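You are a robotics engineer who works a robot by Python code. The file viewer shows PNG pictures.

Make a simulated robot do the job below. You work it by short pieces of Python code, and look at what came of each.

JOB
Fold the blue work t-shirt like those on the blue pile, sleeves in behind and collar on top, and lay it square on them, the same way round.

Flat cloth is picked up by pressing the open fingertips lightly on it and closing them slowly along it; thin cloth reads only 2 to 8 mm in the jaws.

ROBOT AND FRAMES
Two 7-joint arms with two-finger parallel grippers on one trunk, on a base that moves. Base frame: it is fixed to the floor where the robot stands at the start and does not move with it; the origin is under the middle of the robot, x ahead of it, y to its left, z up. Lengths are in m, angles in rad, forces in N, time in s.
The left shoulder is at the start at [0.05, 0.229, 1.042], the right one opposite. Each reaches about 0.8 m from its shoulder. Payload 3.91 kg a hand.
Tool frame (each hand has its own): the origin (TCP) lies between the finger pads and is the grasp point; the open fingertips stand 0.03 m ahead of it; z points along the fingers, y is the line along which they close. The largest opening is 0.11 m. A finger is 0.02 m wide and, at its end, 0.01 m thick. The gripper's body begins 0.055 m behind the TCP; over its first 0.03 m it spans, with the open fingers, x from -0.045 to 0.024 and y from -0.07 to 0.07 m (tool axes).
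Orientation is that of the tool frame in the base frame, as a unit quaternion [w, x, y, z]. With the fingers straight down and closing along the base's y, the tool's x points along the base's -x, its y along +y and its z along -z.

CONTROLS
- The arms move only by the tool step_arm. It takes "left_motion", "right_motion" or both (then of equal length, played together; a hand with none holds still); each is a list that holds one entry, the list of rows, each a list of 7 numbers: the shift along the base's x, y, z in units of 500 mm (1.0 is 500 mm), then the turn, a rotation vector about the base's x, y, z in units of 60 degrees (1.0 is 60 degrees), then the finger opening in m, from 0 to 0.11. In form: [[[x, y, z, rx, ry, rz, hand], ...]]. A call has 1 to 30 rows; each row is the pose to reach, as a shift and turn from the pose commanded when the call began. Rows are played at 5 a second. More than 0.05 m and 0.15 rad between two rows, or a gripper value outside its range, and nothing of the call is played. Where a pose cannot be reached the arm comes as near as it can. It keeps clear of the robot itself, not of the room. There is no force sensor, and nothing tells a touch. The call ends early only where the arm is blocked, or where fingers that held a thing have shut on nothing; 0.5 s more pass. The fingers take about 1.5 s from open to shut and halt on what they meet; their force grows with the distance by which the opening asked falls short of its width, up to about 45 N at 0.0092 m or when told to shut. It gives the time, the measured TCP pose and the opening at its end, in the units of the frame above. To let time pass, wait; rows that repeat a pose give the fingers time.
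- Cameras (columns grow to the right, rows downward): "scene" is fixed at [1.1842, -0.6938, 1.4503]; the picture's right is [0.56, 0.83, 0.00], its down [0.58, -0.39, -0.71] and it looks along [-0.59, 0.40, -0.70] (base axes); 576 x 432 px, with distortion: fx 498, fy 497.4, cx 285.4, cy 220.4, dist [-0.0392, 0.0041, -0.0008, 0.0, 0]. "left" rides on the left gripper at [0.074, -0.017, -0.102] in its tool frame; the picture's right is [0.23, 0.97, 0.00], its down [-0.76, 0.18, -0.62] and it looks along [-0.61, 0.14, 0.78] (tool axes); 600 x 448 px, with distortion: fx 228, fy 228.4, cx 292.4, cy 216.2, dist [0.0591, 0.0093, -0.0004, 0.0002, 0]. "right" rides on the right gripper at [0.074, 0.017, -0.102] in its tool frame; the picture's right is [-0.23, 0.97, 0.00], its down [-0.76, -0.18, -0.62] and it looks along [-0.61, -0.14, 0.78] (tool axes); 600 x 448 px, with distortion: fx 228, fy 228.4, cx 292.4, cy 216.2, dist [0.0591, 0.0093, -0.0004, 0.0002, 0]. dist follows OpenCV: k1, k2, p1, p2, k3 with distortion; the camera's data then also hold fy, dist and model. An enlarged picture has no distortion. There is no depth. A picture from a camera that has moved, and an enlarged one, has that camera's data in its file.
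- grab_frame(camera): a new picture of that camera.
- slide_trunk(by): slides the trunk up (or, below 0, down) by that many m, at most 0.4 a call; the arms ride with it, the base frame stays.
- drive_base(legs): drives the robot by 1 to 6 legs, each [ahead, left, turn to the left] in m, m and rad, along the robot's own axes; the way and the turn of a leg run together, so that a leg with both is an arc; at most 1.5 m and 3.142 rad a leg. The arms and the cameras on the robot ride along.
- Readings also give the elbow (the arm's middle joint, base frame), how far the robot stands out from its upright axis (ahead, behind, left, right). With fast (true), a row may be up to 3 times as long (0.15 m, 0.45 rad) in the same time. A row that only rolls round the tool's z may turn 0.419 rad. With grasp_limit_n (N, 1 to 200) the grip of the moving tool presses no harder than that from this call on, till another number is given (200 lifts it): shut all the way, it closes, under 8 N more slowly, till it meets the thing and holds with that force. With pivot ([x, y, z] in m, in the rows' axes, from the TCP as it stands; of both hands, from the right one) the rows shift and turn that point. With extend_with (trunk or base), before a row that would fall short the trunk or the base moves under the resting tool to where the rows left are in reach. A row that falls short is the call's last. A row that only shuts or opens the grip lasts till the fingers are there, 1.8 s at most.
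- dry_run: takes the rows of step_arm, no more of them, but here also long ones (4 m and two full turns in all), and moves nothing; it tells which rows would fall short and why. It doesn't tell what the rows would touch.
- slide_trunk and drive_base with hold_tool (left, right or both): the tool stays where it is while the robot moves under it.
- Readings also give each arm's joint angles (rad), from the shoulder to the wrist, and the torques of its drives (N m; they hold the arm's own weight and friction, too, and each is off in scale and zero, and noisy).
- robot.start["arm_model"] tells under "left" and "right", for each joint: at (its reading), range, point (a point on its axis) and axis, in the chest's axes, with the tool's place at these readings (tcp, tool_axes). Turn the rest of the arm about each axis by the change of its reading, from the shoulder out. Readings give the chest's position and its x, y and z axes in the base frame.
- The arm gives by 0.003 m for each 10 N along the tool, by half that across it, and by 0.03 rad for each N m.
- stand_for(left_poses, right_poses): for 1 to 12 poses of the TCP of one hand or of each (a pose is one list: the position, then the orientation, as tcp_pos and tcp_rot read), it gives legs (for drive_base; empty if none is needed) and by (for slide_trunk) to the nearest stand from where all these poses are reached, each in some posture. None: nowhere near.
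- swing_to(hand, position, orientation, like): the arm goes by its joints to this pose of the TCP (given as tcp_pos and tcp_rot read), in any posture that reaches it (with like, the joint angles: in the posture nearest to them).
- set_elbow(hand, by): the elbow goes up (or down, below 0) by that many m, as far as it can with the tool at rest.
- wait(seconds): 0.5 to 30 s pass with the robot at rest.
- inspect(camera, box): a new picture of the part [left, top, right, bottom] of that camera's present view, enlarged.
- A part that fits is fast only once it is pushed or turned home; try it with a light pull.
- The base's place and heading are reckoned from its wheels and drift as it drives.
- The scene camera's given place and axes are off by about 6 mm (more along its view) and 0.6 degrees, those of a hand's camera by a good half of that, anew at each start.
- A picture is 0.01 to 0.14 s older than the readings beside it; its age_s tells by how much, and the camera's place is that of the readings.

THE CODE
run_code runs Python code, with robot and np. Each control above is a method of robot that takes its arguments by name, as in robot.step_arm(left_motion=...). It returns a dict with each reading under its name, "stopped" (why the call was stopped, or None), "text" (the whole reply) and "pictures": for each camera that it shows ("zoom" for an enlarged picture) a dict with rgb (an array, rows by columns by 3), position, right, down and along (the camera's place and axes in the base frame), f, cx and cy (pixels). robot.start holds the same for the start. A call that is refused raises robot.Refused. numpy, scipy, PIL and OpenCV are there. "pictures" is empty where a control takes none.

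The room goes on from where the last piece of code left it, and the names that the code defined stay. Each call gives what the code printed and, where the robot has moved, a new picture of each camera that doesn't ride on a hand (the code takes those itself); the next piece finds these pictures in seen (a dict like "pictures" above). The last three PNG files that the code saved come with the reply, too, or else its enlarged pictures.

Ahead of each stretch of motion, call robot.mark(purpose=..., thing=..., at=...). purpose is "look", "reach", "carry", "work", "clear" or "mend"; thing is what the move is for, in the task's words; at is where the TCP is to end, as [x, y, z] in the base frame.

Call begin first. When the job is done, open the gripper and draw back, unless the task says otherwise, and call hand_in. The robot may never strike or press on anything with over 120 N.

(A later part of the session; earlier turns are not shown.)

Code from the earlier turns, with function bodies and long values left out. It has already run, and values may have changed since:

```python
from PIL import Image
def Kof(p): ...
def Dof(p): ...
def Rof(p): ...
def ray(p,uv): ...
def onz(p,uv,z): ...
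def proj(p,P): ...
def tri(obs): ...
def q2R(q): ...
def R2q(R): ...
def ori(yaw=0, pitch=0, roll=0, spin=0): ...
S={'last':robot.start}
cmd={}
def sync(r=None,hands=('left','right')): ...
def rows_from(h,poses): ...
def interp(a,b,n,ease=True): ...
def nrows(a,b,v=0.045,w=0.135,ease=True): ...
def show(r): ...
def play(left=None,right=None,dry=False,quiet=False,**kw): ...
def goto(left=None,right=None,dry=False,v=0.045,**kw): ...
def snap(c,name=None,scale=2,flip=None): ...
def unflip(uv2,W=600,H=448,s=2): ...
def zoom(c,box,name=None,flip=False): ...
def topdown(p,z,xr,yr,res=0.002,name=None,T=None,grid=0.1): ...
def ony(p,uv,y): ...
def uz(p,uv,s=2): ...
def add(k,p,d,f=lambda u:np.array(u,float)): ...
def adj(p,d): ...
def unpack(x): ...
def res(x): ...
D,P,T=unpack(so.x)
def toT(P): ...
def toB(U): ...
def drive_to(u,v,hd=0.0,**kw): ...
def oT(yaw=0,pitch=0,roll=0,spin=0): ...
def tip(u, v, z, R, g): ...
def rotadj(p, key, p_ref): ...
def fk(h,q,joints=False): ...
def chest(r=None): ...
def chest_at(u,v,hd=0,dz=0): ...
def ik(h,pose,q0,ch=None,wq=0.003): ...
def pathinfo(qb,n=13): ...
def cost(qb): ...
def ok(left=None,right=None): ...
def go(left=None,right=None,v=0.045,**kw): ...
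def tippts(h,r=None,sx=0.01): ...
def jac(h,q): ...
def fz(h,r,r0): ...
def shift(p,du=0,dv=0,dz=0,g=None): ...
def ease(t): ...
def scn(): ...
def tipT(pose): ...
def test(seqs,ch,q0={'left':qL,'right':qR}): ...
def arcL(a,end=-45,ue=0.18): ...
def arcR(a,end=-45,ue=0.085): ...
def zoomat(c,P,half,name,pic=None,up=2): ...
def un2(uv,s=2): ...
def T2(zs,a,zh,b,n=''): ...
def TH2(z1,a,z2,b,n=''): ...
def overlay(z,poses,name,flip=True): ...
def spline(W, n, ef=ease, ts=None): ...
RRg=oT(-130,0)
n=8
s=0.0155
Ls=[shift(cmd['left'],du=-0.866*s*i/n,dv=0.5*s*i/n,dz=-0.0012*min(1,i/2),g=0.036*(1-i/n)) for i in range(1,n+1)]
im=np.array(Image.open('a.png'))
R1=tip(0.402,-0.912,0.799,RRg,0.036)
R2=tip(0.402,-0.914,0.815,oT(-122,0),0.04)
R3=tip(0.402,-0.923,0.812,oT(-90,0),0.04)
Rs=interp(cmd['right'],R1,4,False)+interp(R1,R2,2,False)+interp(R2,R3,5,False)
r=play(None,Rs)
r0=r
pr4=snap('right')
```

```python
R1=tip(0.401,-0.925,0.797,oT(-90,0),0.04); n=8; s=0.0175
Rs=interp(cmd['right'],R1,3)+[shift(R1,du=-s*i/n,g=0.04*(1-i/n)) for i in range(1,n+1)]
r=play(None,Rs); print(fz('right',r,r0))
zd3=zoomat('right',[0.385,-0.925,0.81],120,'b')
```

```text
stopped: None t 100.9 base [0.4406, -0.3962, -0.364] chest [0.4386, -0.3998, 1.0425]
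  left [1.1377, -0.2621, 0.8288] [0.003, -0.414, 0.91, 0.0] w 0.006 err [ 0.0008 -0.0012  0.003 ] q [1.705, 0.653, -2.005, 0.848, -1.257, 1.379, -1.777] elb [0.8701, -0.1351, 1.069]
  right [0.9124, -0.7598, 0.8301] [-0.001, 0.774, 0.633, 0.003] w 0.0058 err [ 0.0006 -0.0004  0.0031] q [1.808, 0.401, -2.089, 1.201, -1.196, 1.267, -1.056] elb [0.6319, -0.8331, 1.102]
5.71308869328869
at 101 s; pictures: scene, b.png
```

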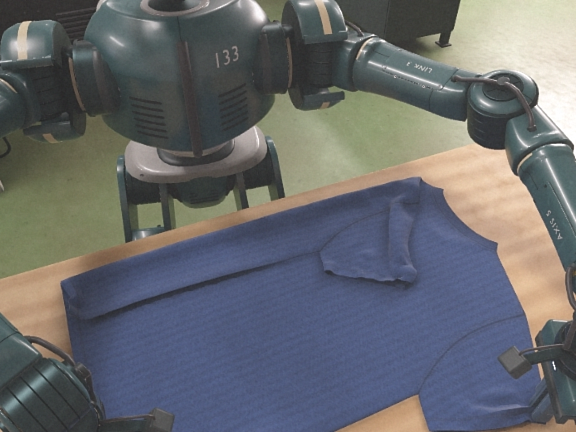

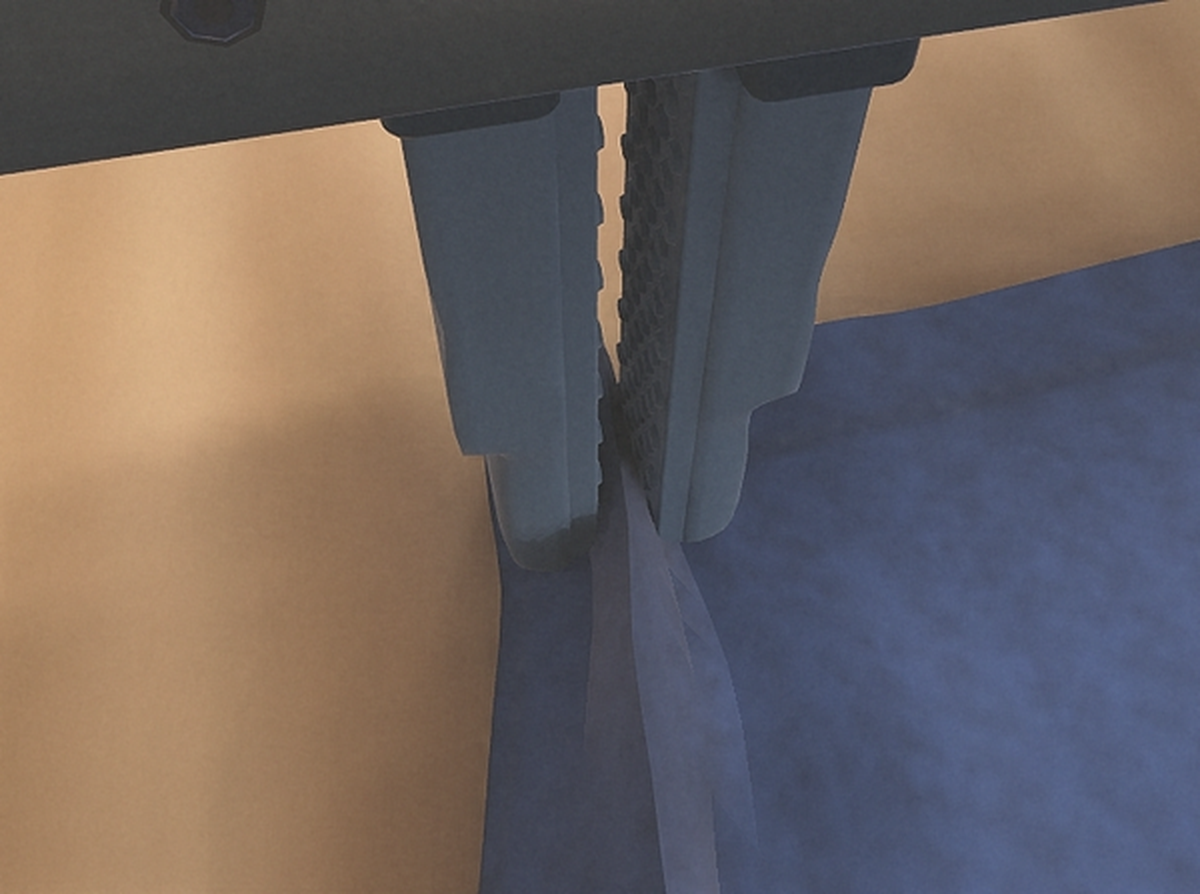

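```python
WL=[[0.5076,-0.392,0.796,0,0,0,60,0],[0.498,-0.392,0.835,0,0,0,63,0],[0.455,-0.392,0.905,0,0,0,72,0],[0.39,-0.392,0.952,0,0,0,82,0],[0.305,-0.392,0.968,0,3,0,91,0]]
WR=[[0.3835,-0.925,0.797,0,0,0,-90,0],[0.380,-0.925,0.815,0,0,0,-90,0],[0.364,-0.926,0.840,0,0,0,-90,0],[0.340,-0.927,0.856,0,3,0,-90,0],[0.310,-0.927,0.861,0,8,0,-90,0]]
Ls=spline(WL,13); Rs=spline(WR,13)
robot.mark(purpose='work',thing='fold the far side and sleeve of the blue t-shirt in',at=[float(x) for x in tip(0.135,-0.392,0.825,oT(0,20,0,115),0)[0]])
assert ok(Ls,Rs)
r=play(Ls,Rs)
s5=snap('scene','s'); pl4=snap('left','l',flip=True); pr4=snap('right','r',flip=True)
```

```text
stopped: None t 104.0 base [0.4406, -0.3962, -0.364] chest [0.4392, -0.3998, 1.042]
  left [0.9369, -0.2204, 0.998] [0.017, -0.641, 0.767, -0.021] w 0.0031 err [0.0003 0.0006 0.    ] q [2.358, 1.203, -2.03, 1.901, -1.267, 1.717, -0.723] elb [0.7609, 0.025, 1.127]
  right [0.8357, -0.7463, 0.8914] [0.051, 0.773, 0.631, 0.045] w 0.0055 err [0.0005 0.     0.0007] q [2.089, 0.651, -2.152, 1.742, -1.293, 1.175, -0.791] elb [0.553, -0.8771, 1.16]
at 105 s; pictures: scene, s.png, l.png, r.png
```

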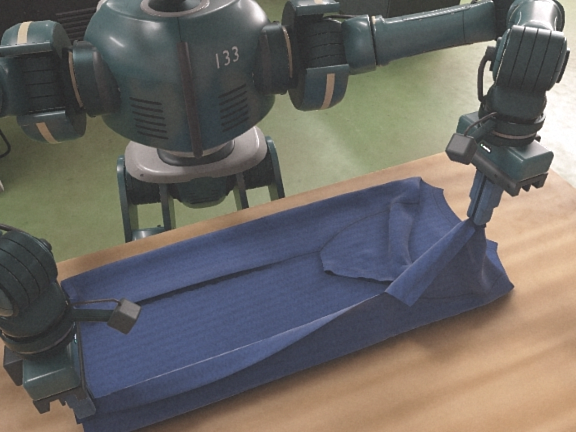

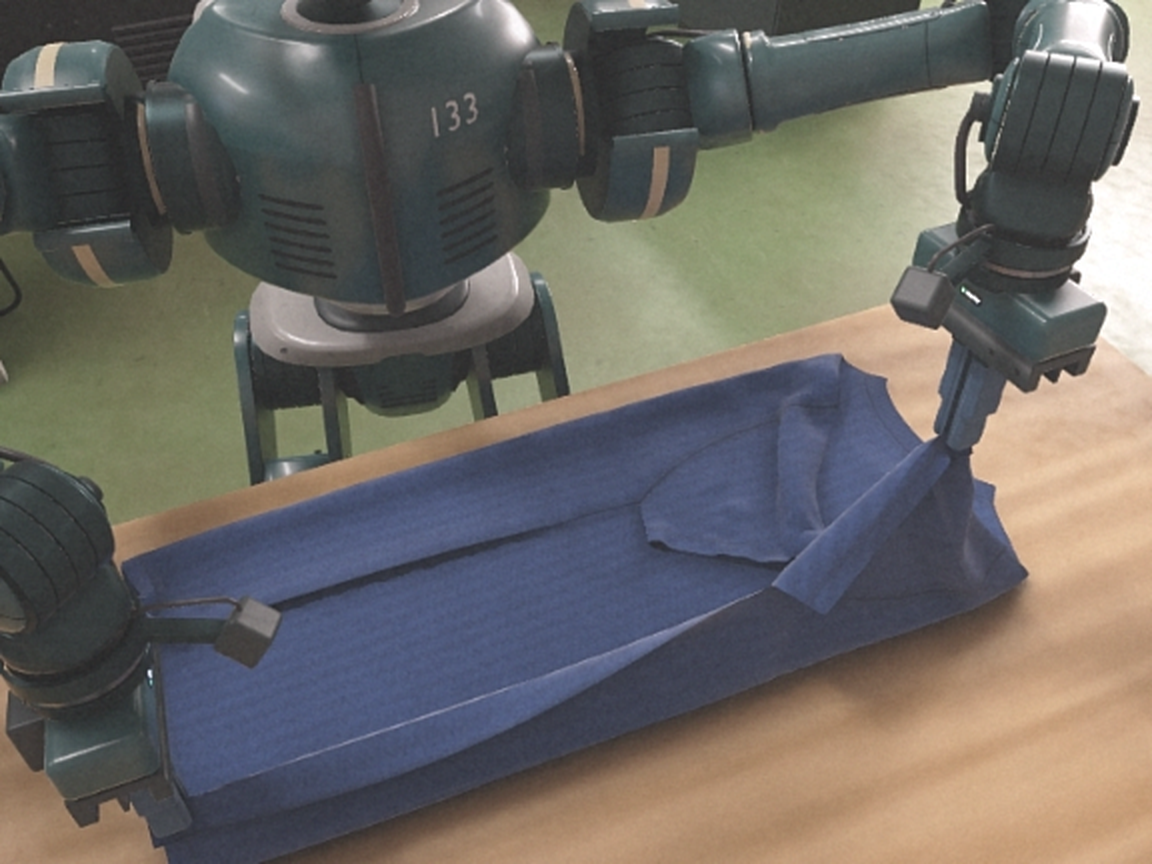

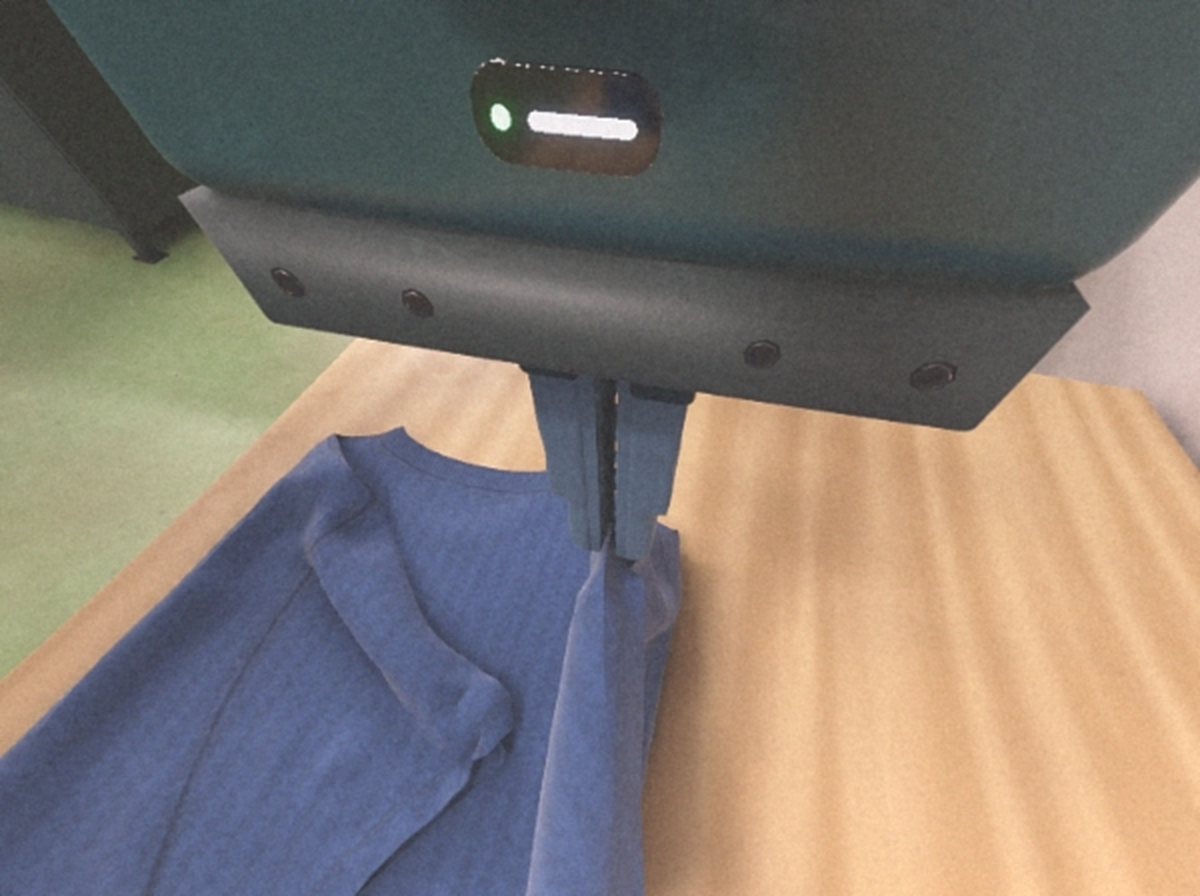

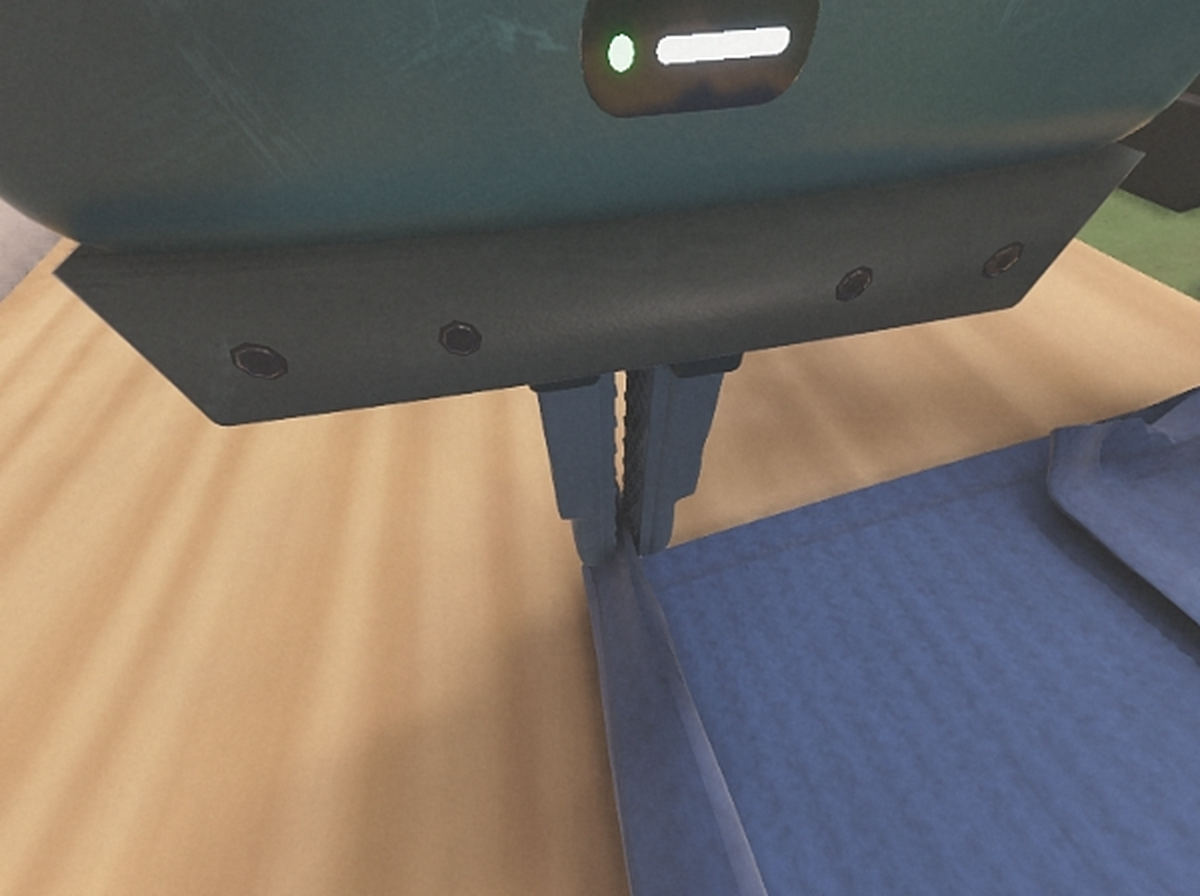

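```python
keep=dict(cmd)
r=drive_to(-0.24,-0.76,-12,hold_tool='both')
dL=tipT(cmd['left'])-tipT(keep['left']); dR=tipT(cmd['right'])-tipT(keep['right']); print(dL,dR)
s6=snap('scene')
assert not r['stopped']
WL=[[0.305,-0.392,0.968,0,3,0,91,0],[0.245,-0.392,0.950,0,9,0,99,0],[0.20,-0.392,0.915,0,15,0,106,0],[0.172,-0.392,0.875,0,19,0,111,0]]
WR=[[0.310,-0.927,0.861,0,8,0,-90,0],[0.297,-0.928,0.858,0,17,0,-90,0],[0.284,-0.928,0.850,0,26,0,-90,0],[0.274,-0.928,0.838,0,34,0,-90,0]]
WL=np.array(WL); WR=np.array(WR); WL[:,:2]+=dL[:2]; WR[:,:2]+=dR[:2]
Ls=spline(WL,9); Rs=spline(WR,9)
assert ok(Ls,Rs)
r=play(Ls,Rs)
s5=snap('scene','s'); pl4=snap('left','l',flip=True); pr4=snap('right')
topdown(adj(s5,D['s']),0.804,(-0.1,0.55),(-1.05,-0.15),res=0.0008,name='t',T=toB,grid=0.05);
```

```text
stopped: None t 108.2 base [0.3289, -0.4815, -0.411] chest [0.3295, -0.4803, 1.0411]
  left [0.9371, -0.2234, 0.998] [0.018, -0.639, 0.769, -0.02] w 0.0031 err [0. 0. 0.] q [2.295, 1.197, -2.073, 1.426, -1.374, 1.737, -1.159] elb [0.675, -0.0731, 1.12]
  right [0.834, -0.7482, 0.8908] [0.054, 0.772, 0.632, 0.043] w 0.0055 err [0. 0. 0.] q [1.904, 0.18, -2.016, 1.192, -1.208, 1.253, -0.871] elb [0.538, -0.8621, 1.1339]
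base in T [-0.242 -0.765  0.   ] -12.36
[ 9.60121277e-04 -2.17002402e-03  4.34223705e-05] [-8.24823926e-04 -2.15297443e-03  8.58505479e-05]
stopped: None t 110.6 base [0.3288, -0.4816, -0.411] chest [0.3296, -0.4802, 1.0409]
  left [0.7981, -0.1956, 0.9035] [-0.079, 0.755, -0.635, 0.144] w 0.0031 err [-0.0005  0.0003  0.0001] q [2.372, 1.93, -2.037, 2.269, -1.768, 1.688, -0.634] elb [0.5332, 0.0041, 0.9681]
  right [0.786, -0.7391, 0.863] [0.225, 0.738, 0.608, 0.187] w 0.0036 err [-0.0001  0.0007  0.0001] q [2.054, 0.349, -2.218, 1.852, -1.909, 0.834, -0.106] elb [0.4931, -0.901, 1.1681]
at 111 s; pictures: scene, s.png, l.png, t.png
```

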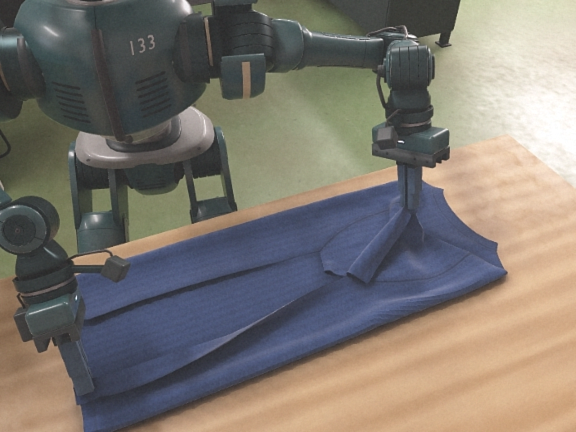

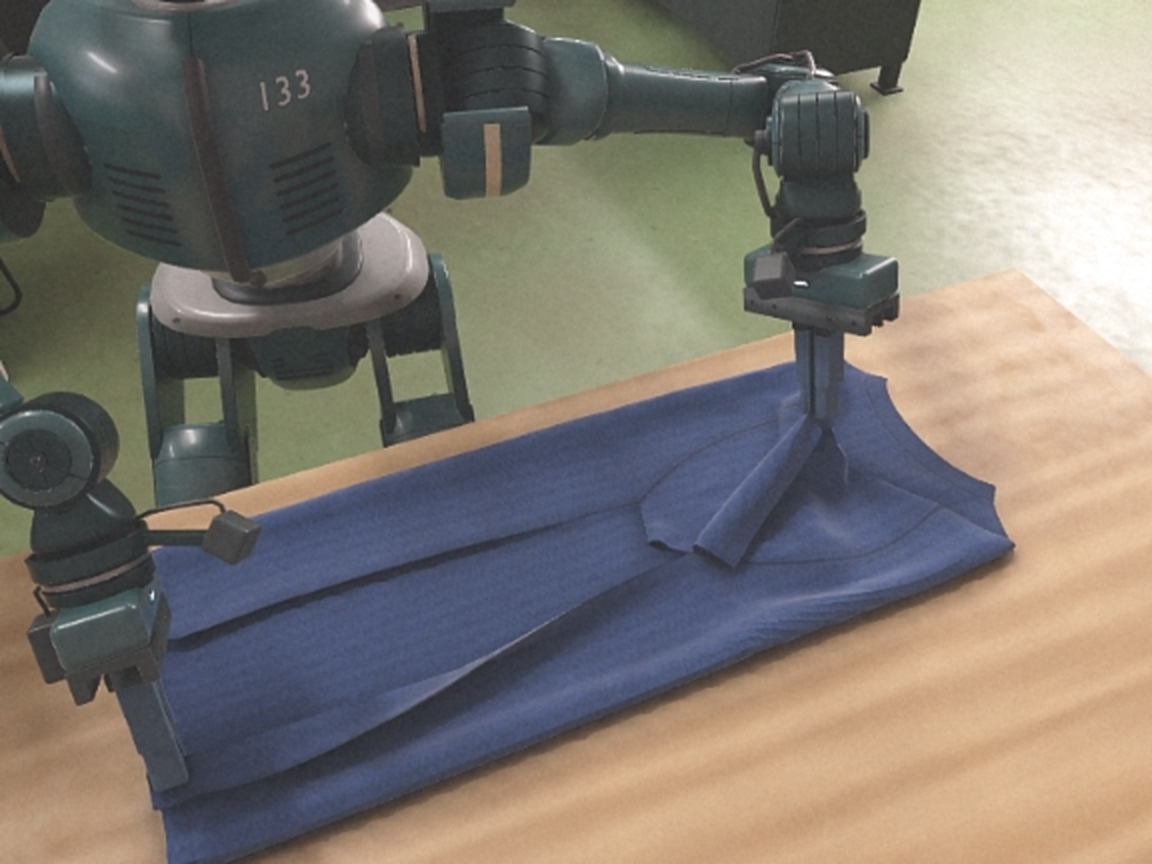

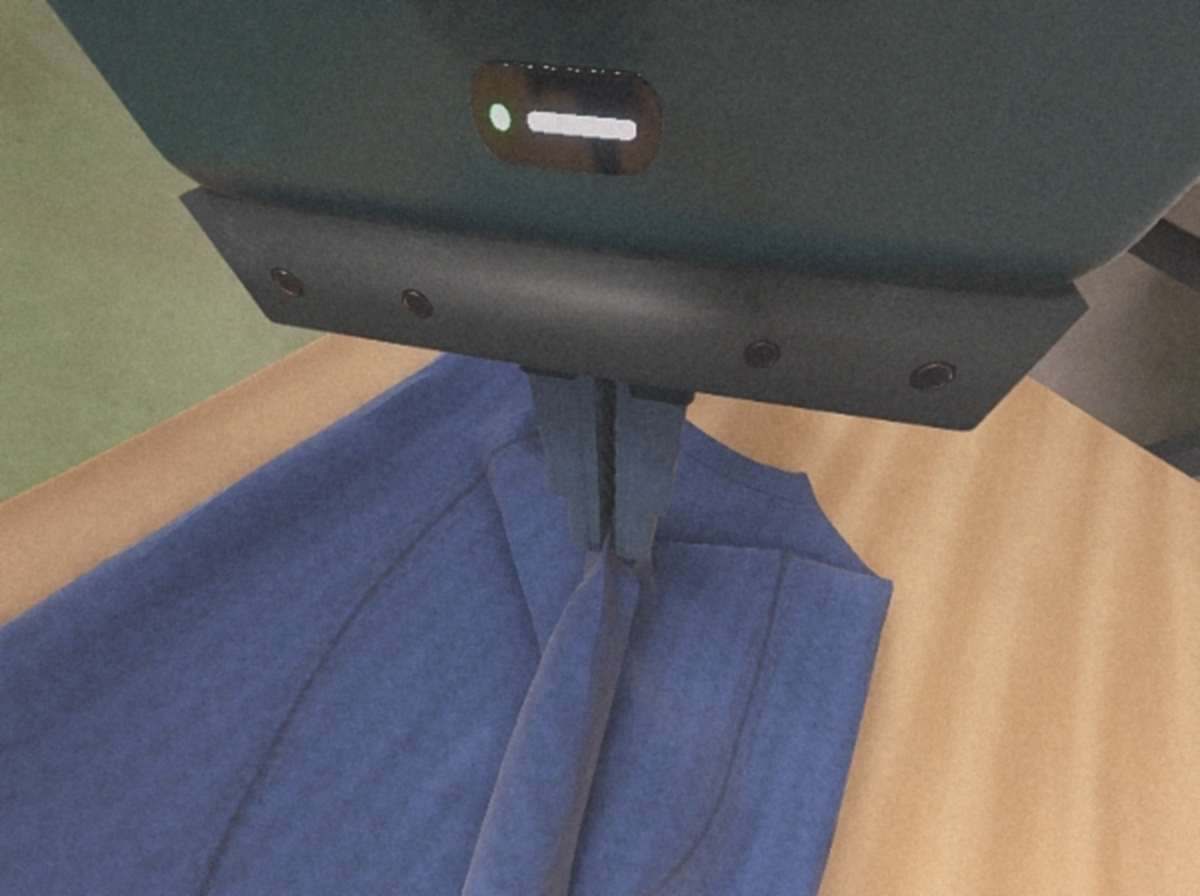

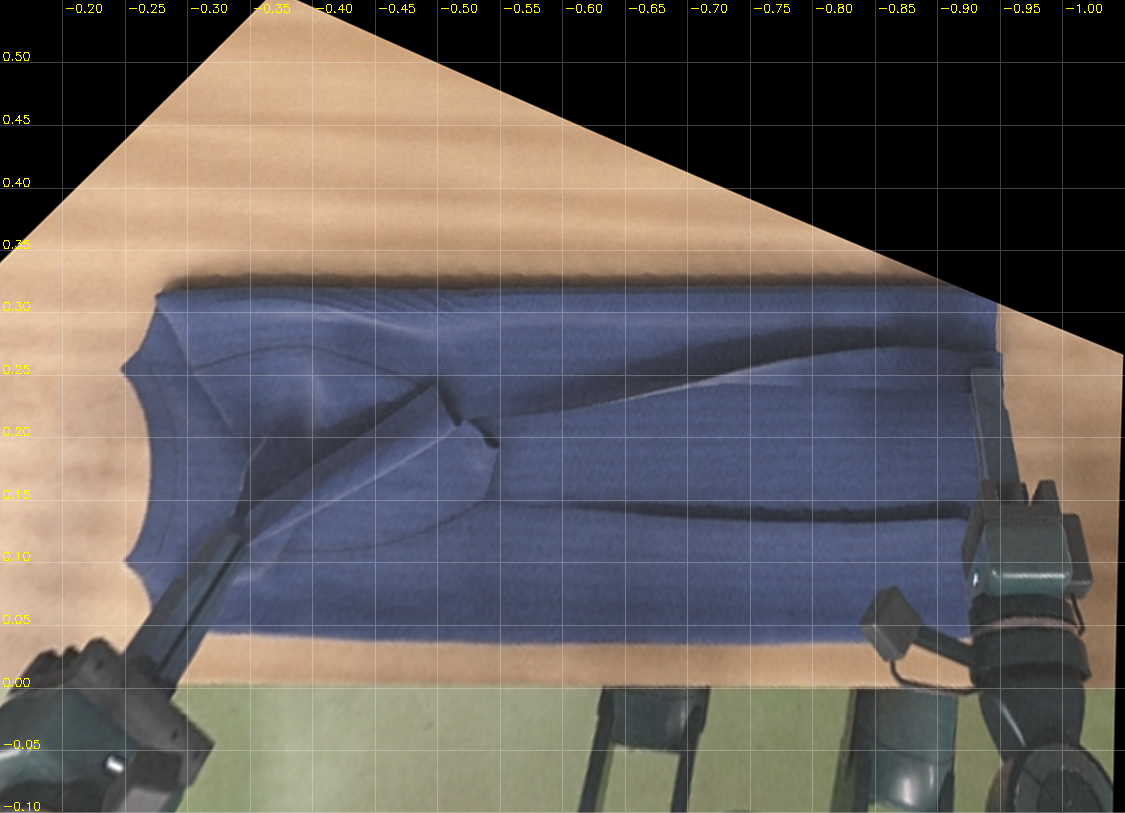

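```python
WL=np.array([[0.172,-0.392,0.875,0,19,0,111,0],[0.153,-0.392,0.850,0,21,0,113,0],[0.140,-0.392,0.827,0,22,0,115,0]])
WR=np.array([[0.274,-0.928,0.838,0,34,0,-90,0],[0.265,-0.928,0.828,0,39,0,-90,0],[0.258,-0.928,0.817,0,43,0,-90,0]])
WL[:,:2]+=dL[:2]; WR[:,:2]+=dR[:2]
Ls=spline(WL,6); Rs=spline(WR,6)
assert ok(Ls,Rs)
r=play(Ls,Rs)
s5=snap('scene','s'); pl4=snap('left'); pr4=snap('right','r',flip=True)
topdown(adj(s5,D['s']),0.804,(-0.1,0.55),(-1.05,-0.15),res=0.0008,name='t',T=toB,grid=0.05);
```

```text
stopped: None t 113.0 base [0.3288, -0.4816, -0.411] chest [0.3296, -0.4802, 1.0413]
  left [0.765, -0.1896, 0.8549] [-0.086, 0.773, -0.606, 0.17] w 0.0031 err [-0.0008 -0.0002  0.0001] q [2.306, 2.159, -2.091, 2.41, -1.941, 1.599, -0.63] elb [0.473, -0.001, 0.9279]
  right [0.7671, -0.7356, 0.8389] [0.281, 0.718, 0.592, 0.232] w 0.0036 err [ 0.0003  0.0004 -0.    ] q [1.988, 0.379, -2.255, 2.005, -2.334, 0.904, 0.234] elb [0.494, -0.9121, 1.149]
at 114 s; pictures: scene, s.png, r.png, t.png
```

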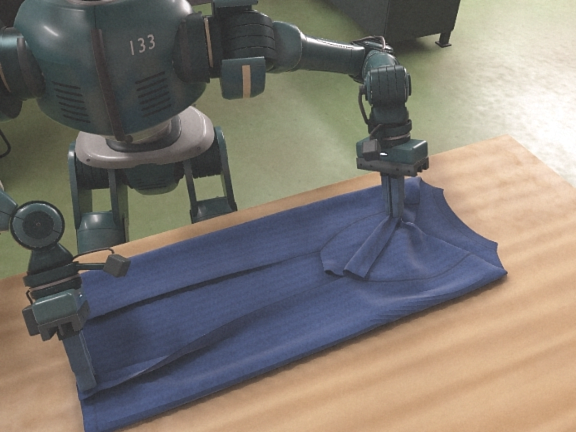

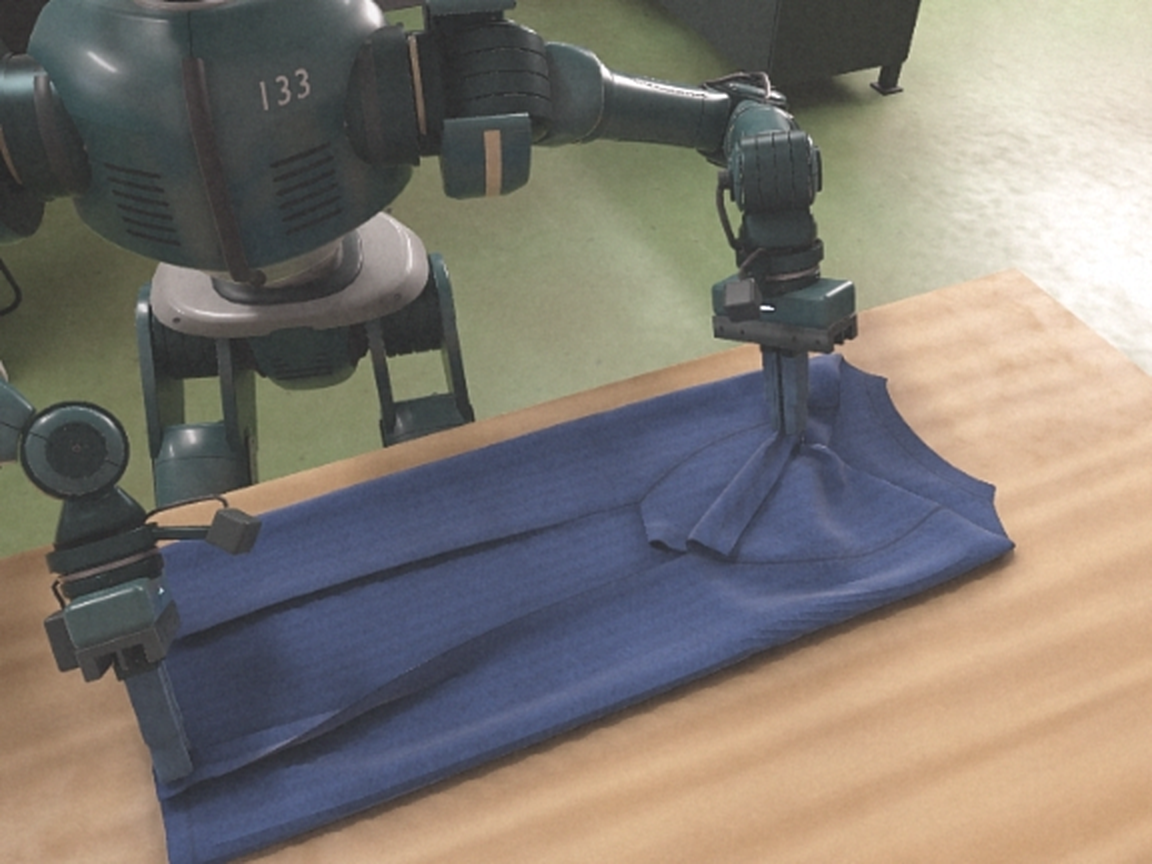

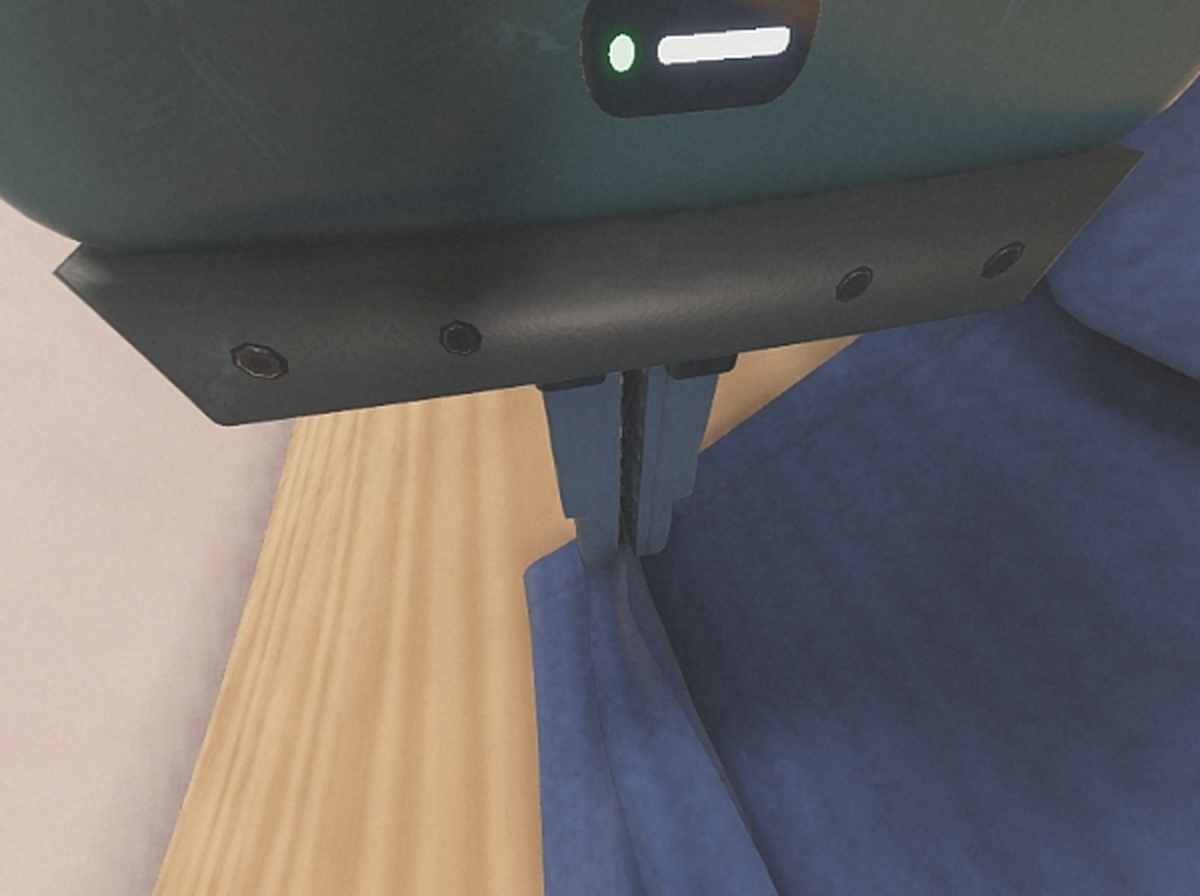

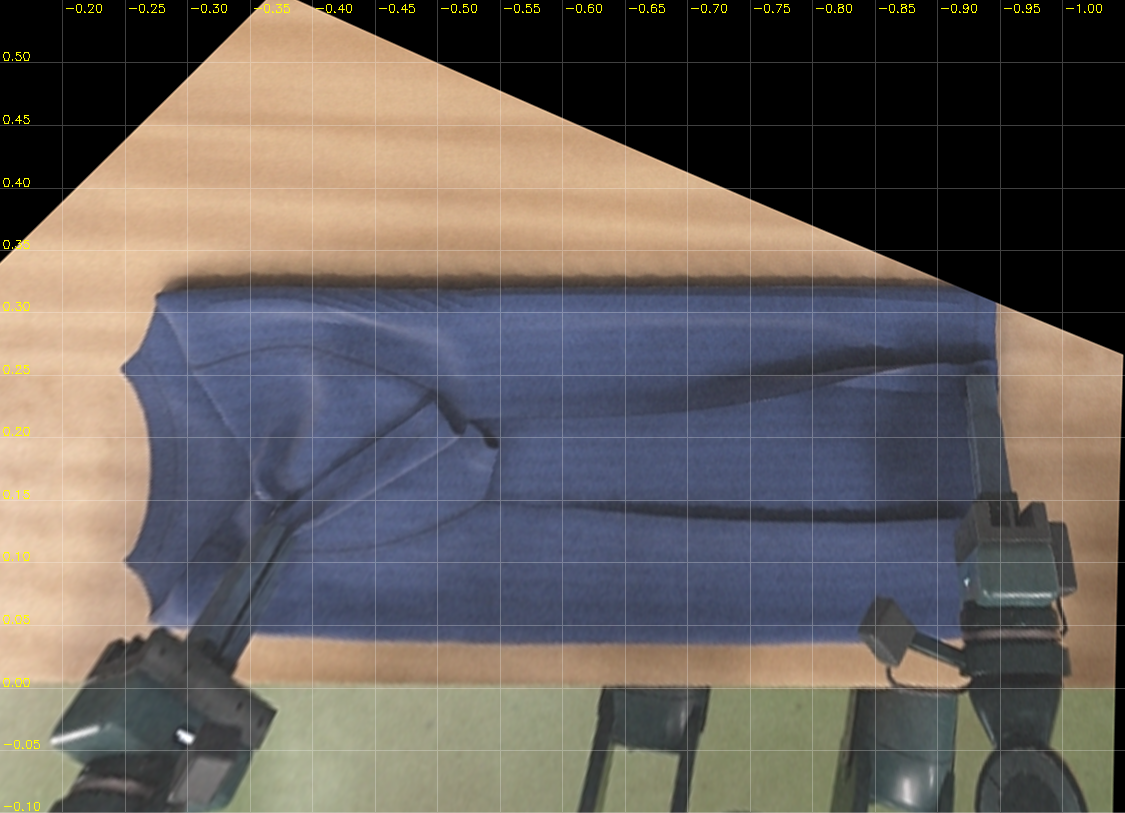

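```python
WL=np.array([[0.140,-0.392,0.827,0,22,0,115,0],[0.126,-0.396,0.825,0,18,0,115,0],[0.122,-0.397,0.826,0,17,0,115,0.022],[0.098,-0.405,0.838,0,10,0,115,0.026],[0.10,-0.42,0.89,0,0,0,118,0.036],[0.14,-0.47,0.93,0,0,0,135,0.042]])
WR=np.array([[0.258,-0.928,0.817,0,43,0,-90,0],[0.251,-0.928,0.816,0,43,0,-90,0],[0.247,-0.928,0.819,0,41,0,-90,0.018],[0.218,-0.928,0.826,0,34,0,-90,0.022],[0.19,-0.93,0.87,0,20,0,-94,0.036],[0.14,-0.93,0.91,0,0,0,-110,0.042]])
WL[:,:2]+=dL[:2]; WR[:,:2]+=dR[:2]
ts=np.array([0,2,5,8,11,16])/16
Ls=spline(WL,16,lambda t:t,ts); Rs=spline(WR,16,lambda t:t,ts)
robot.mark(purpose='clear',thing='far flap of the blue t-shirt',at=[float(x) for x in Ls[-1][0]])
assert ok(Ls,Rs)
r=play(Ls,Rs)
s5=snap('scene','s'); pl4=snap('left'); pr4=snap('right','r',flip=True)
topdown(adj(s5,D['s']),0.804,(-0.1,0.55),(-1.05,-0.15),res=0.0008,name='t',T=toB,grid=0.05);
```

```text
stopped: None t 117.6 base [0.3288, -0.4815, -0.411] chest [0.3298, -0.4801, 1.0417]
  left [0.7611, -0.2684, 0.9602] [-0.001, 0.883, -0.47, 0.001] w 0.042 err [-0.0006 -0.0003  0.0002] q [2.087, 1.524, -1.696, 2.196, -1.318, 1.871, 0.143] elb [0.6189, -0.0201, 1.057]
  right [0.6706, -0.7192, 0.9401] [-0.002, 0.872, 0.489, 0.0] w 0.0401 err [-0.0001 -0.0002  0.0001] q [2.206, 0.447, -2.039, 1.857, -1.051, 1.286, -0.237] elb [0.453, -0.9131, 1.2053]
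at 118 s; pictures: scene, s.png, r.png, t.png
```

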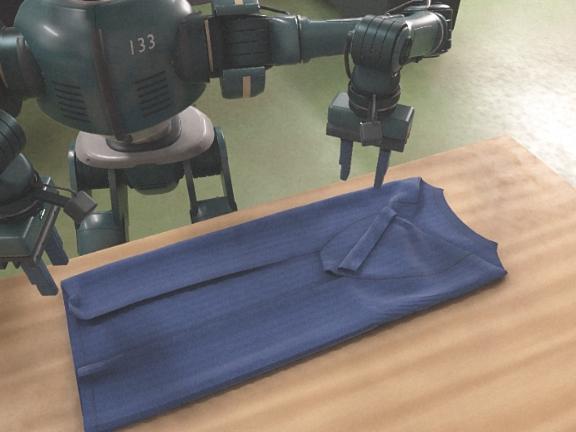

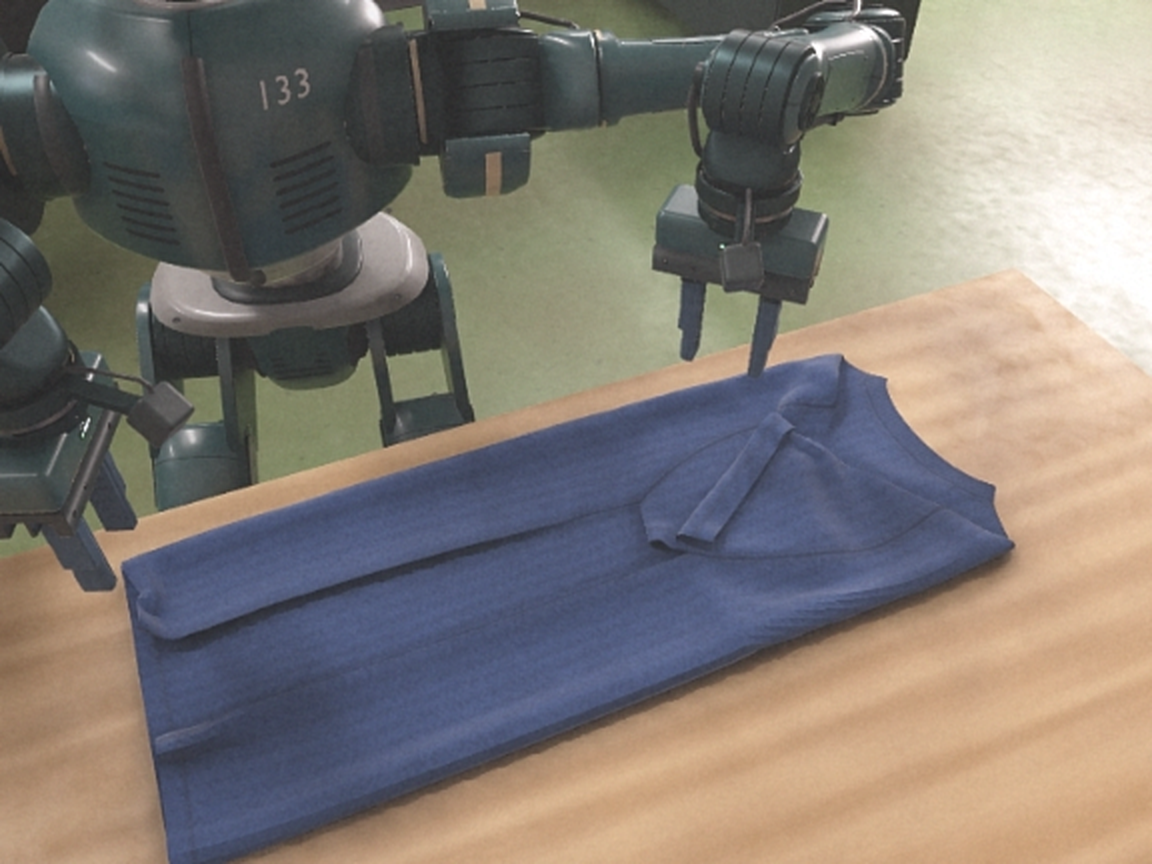

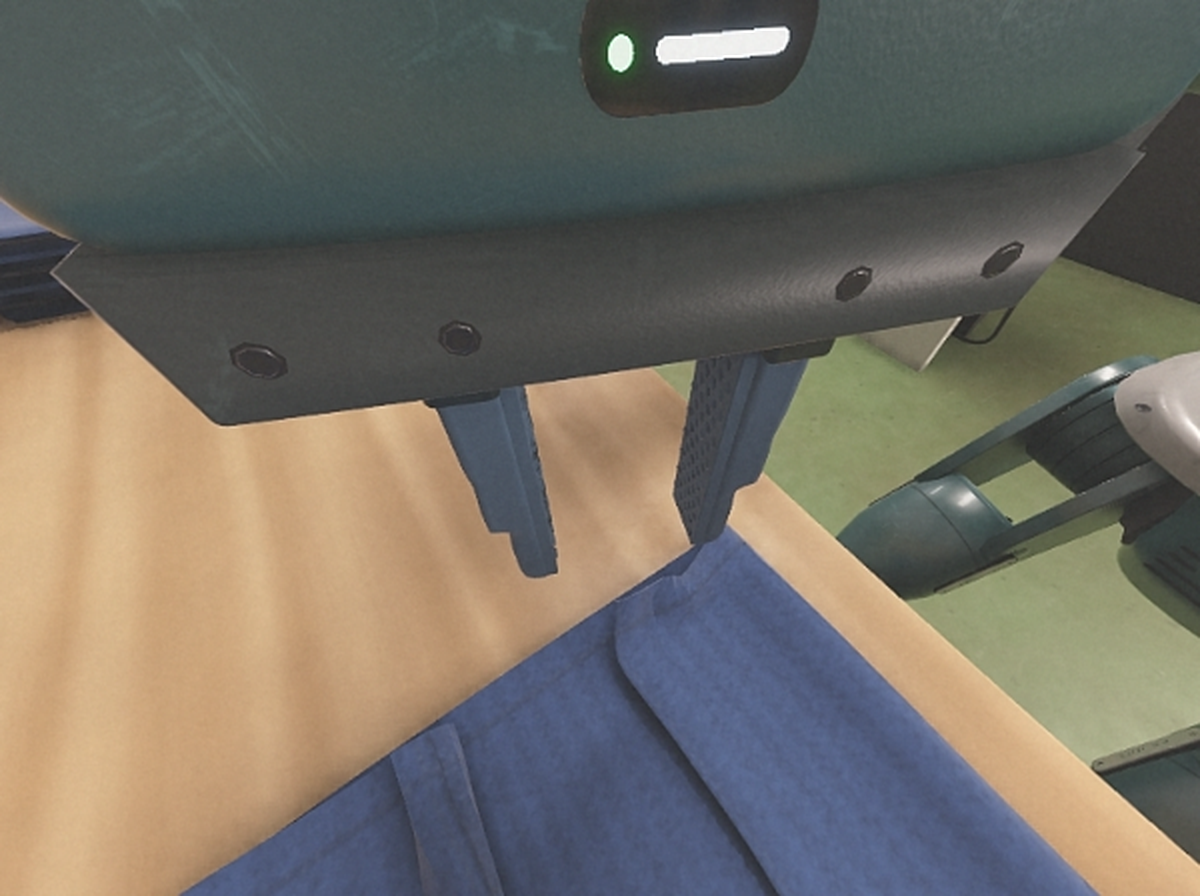

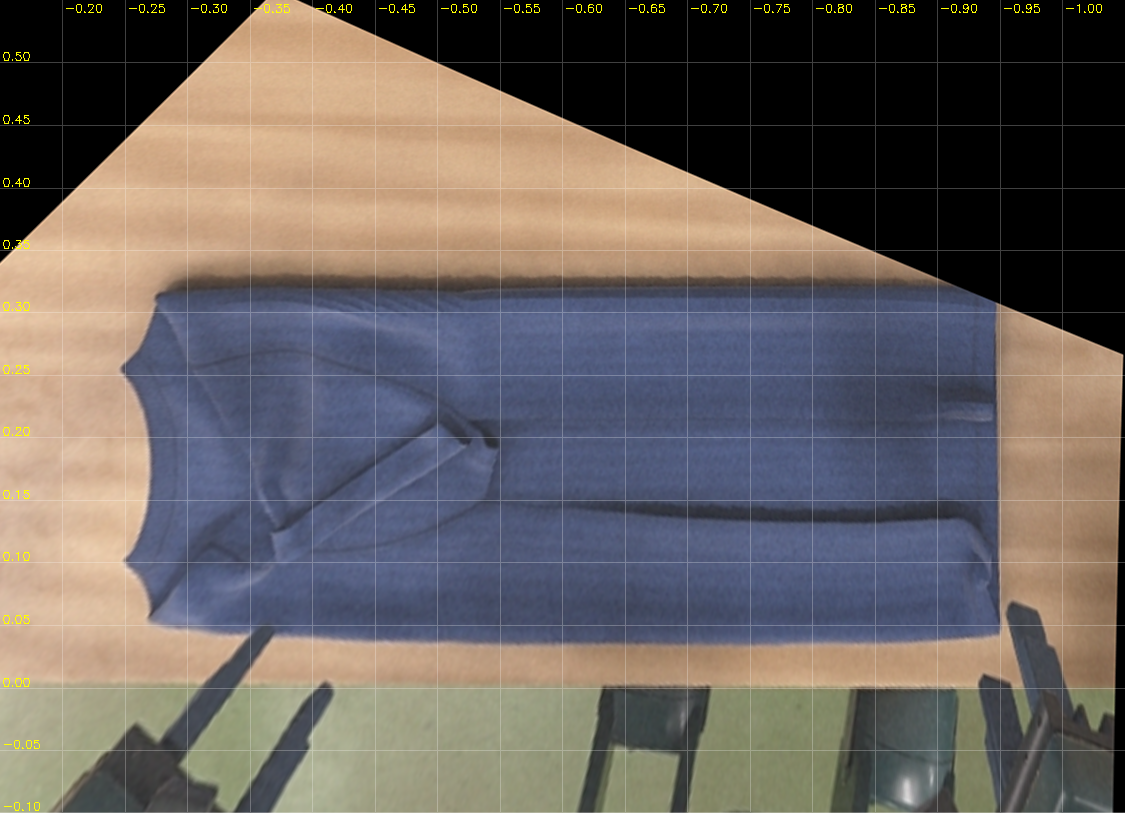

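```python
L=tip(0.290,-0.912,0.86,oT(180,0),0.042); Rr=tip(0.068,-0.917,0.86,oT(-180,0),0.042)
robot.mark(purpose='reach',thing='hem of the blue t-shirt',at=[float(x) for x in tip(0.290,-0.912,0.80,oT(180,0),0.042)[0]])
WL=[[*tipT(cmd['left']),0,0,0,135,0.042],[0.245,-0.68,0.925,0,0,0,157,0.042],[0.290,-0.912,0.86,0,0,0,180,0.042]]
WR=[[*tipT(cmd['right']),0,0,0,-110,0.042],[0.085,-0.922,0.89,0,0,0,-150,0.042],[0.068,-0.917,0.86,0,0,0,-180,0.042]]
Ls=spline(WL,15); Rs=spline(WR,15)
assert ok(Ls,Rs)
r=play(Ls,Rs)
pl4=snap('left'); pr4=snap('right')
topdown(pl4,0.804,(0.15,0.45),(-1.05,-0.75),res=0.0004,name='a',T=toB,grid=0.05)
topdown(pr4,0.804,(-0.05,0.25),(-1.05,-0.75),res=0.0004,name='b',T=toB,grid=0.05);
```

```text
stopped: None t 121.1 base [0.3288, -0.4816, -0.411] chest [0.3298, -0.4801, 1.0416]
  left [0.8221, -0.7286, 0.8902] [0.0, 0.995, -0.098, 0.0] w 0.042 err [-0.0005 -0.0001  0.0002] q [1.756, -0.04, -1.792, 0.911, -1.285, 1.506, 1.14] elb [0.7328, -0.442, 1.0939]
  right [0.6037, -0.6901, 0.8904] [0.0, 0.995, -0.096, 0.0] w 0.0401 err [-0.0001  0.0002  0.0004] q [2.382, 0.353, -2.269, 2.159, -1.016, 0.944, 1.126] elb [0.4421, -0.881, 1.2479]
at 121 s; pictures: scene, a.png, b.png
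```

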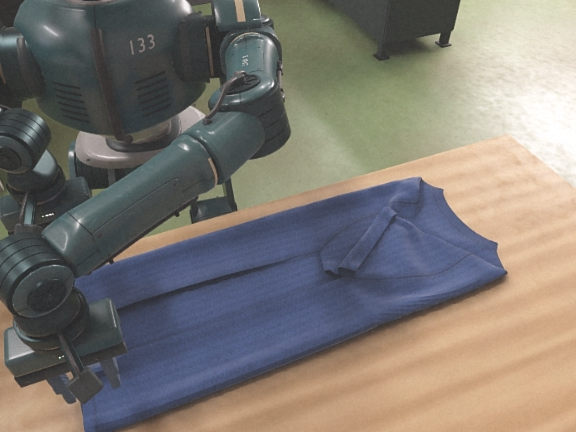

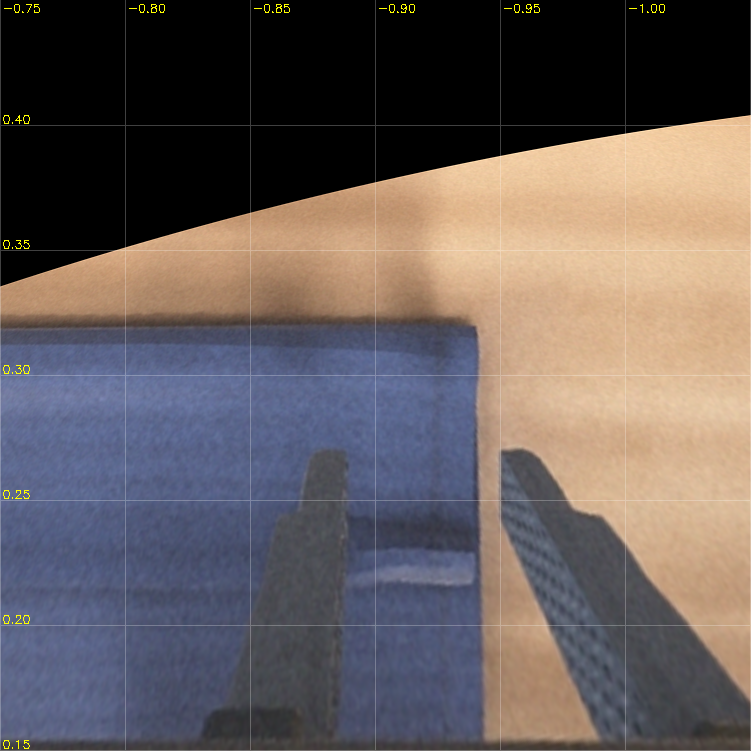

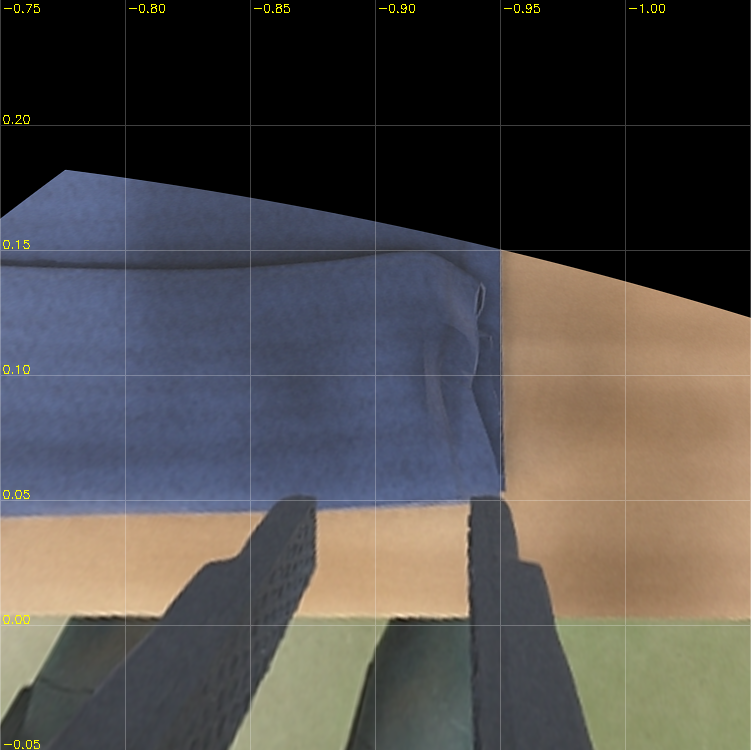

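```python
L=tip(0.285,-0.909,0.7978,oT(180,0),0.044); Rr=tip(0.080,-0.914,0.799,oT(-180,0),0.044)
r0=S['last']
r=go(L,Rr,v=0.016); print([round(fz(h,r,r0),1) for h in('left','right')])
n=8; s=0.017
Ls=[shift(cmd['left'],dv=s*i/n,g=0.044*(1-i/n)) for i in range(1,n+1)]
Rs=[shift(cmd['right'],dv=s*i/n,g=0.044*(1-i/n)) for i in range(1,n+1)]
r=play(Ls,Rs)
zb3=zoomat('left',[0.285,-0.892,0.81],120,'a'); zd3=zoomat('right',[0.08,-0.897,0.81],120,'b')
```

```text
stopped: None t 122.6 base [0.3288, -0.4815, -0.411] chest [0.3286, -0.4799, 1.041]
  left [0.8176, -0.7248, 0.831] [0.002, 0.995, -0.098, 0.002] w 0.042 err [-0.0006 -0.0002  0.0032] q [1.667, -0.021, -1.84, 0.969, -1.339, 1.401, 1.175] elb [0.739, -0.438, 1.065]
  right [0.6154, -0.6891, 0.8324] [0.003, 0.995, -0.096, 0.0] w 0.0432 err [-0.0008  0.0006  0.0034] q [2.208, 0.3, -2.302, 2.117, -1.206, 0.878, 1.23] elb [0.4812, -0.8812, 1.2091]
[np.float64(6.2), np.float64(3.6)]
stopped: None t 124.6 base [0.3288, -0.4816, -0.411] chest [0.3286, -0.4803, 1.0405]
  left [0.8212, -0.7088, 0.8312] [0.002, 0.995, -0.098, 0.001] w 0.0084 err [-0.0003 -0.0009  0.0034] q [1.693, 0.035, -1.871, 1.049, -1.314, 1.375, 1.185] elb [0.7471, -0.4219, 1.073]
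  right [0.6201, -0.6736, 0.8326] [0.002, 0.995, -0.099, 0.001] w 0.0086 err [ 0.0006 -0.0005  0.0036] q [2.197, 0.255, -2.274, 2.094, -1.19, 0.881, 1.265] elb [0.4909, -0.8699, 1.2081]
at 125 s; pictures: scene, a.png, b.png
```

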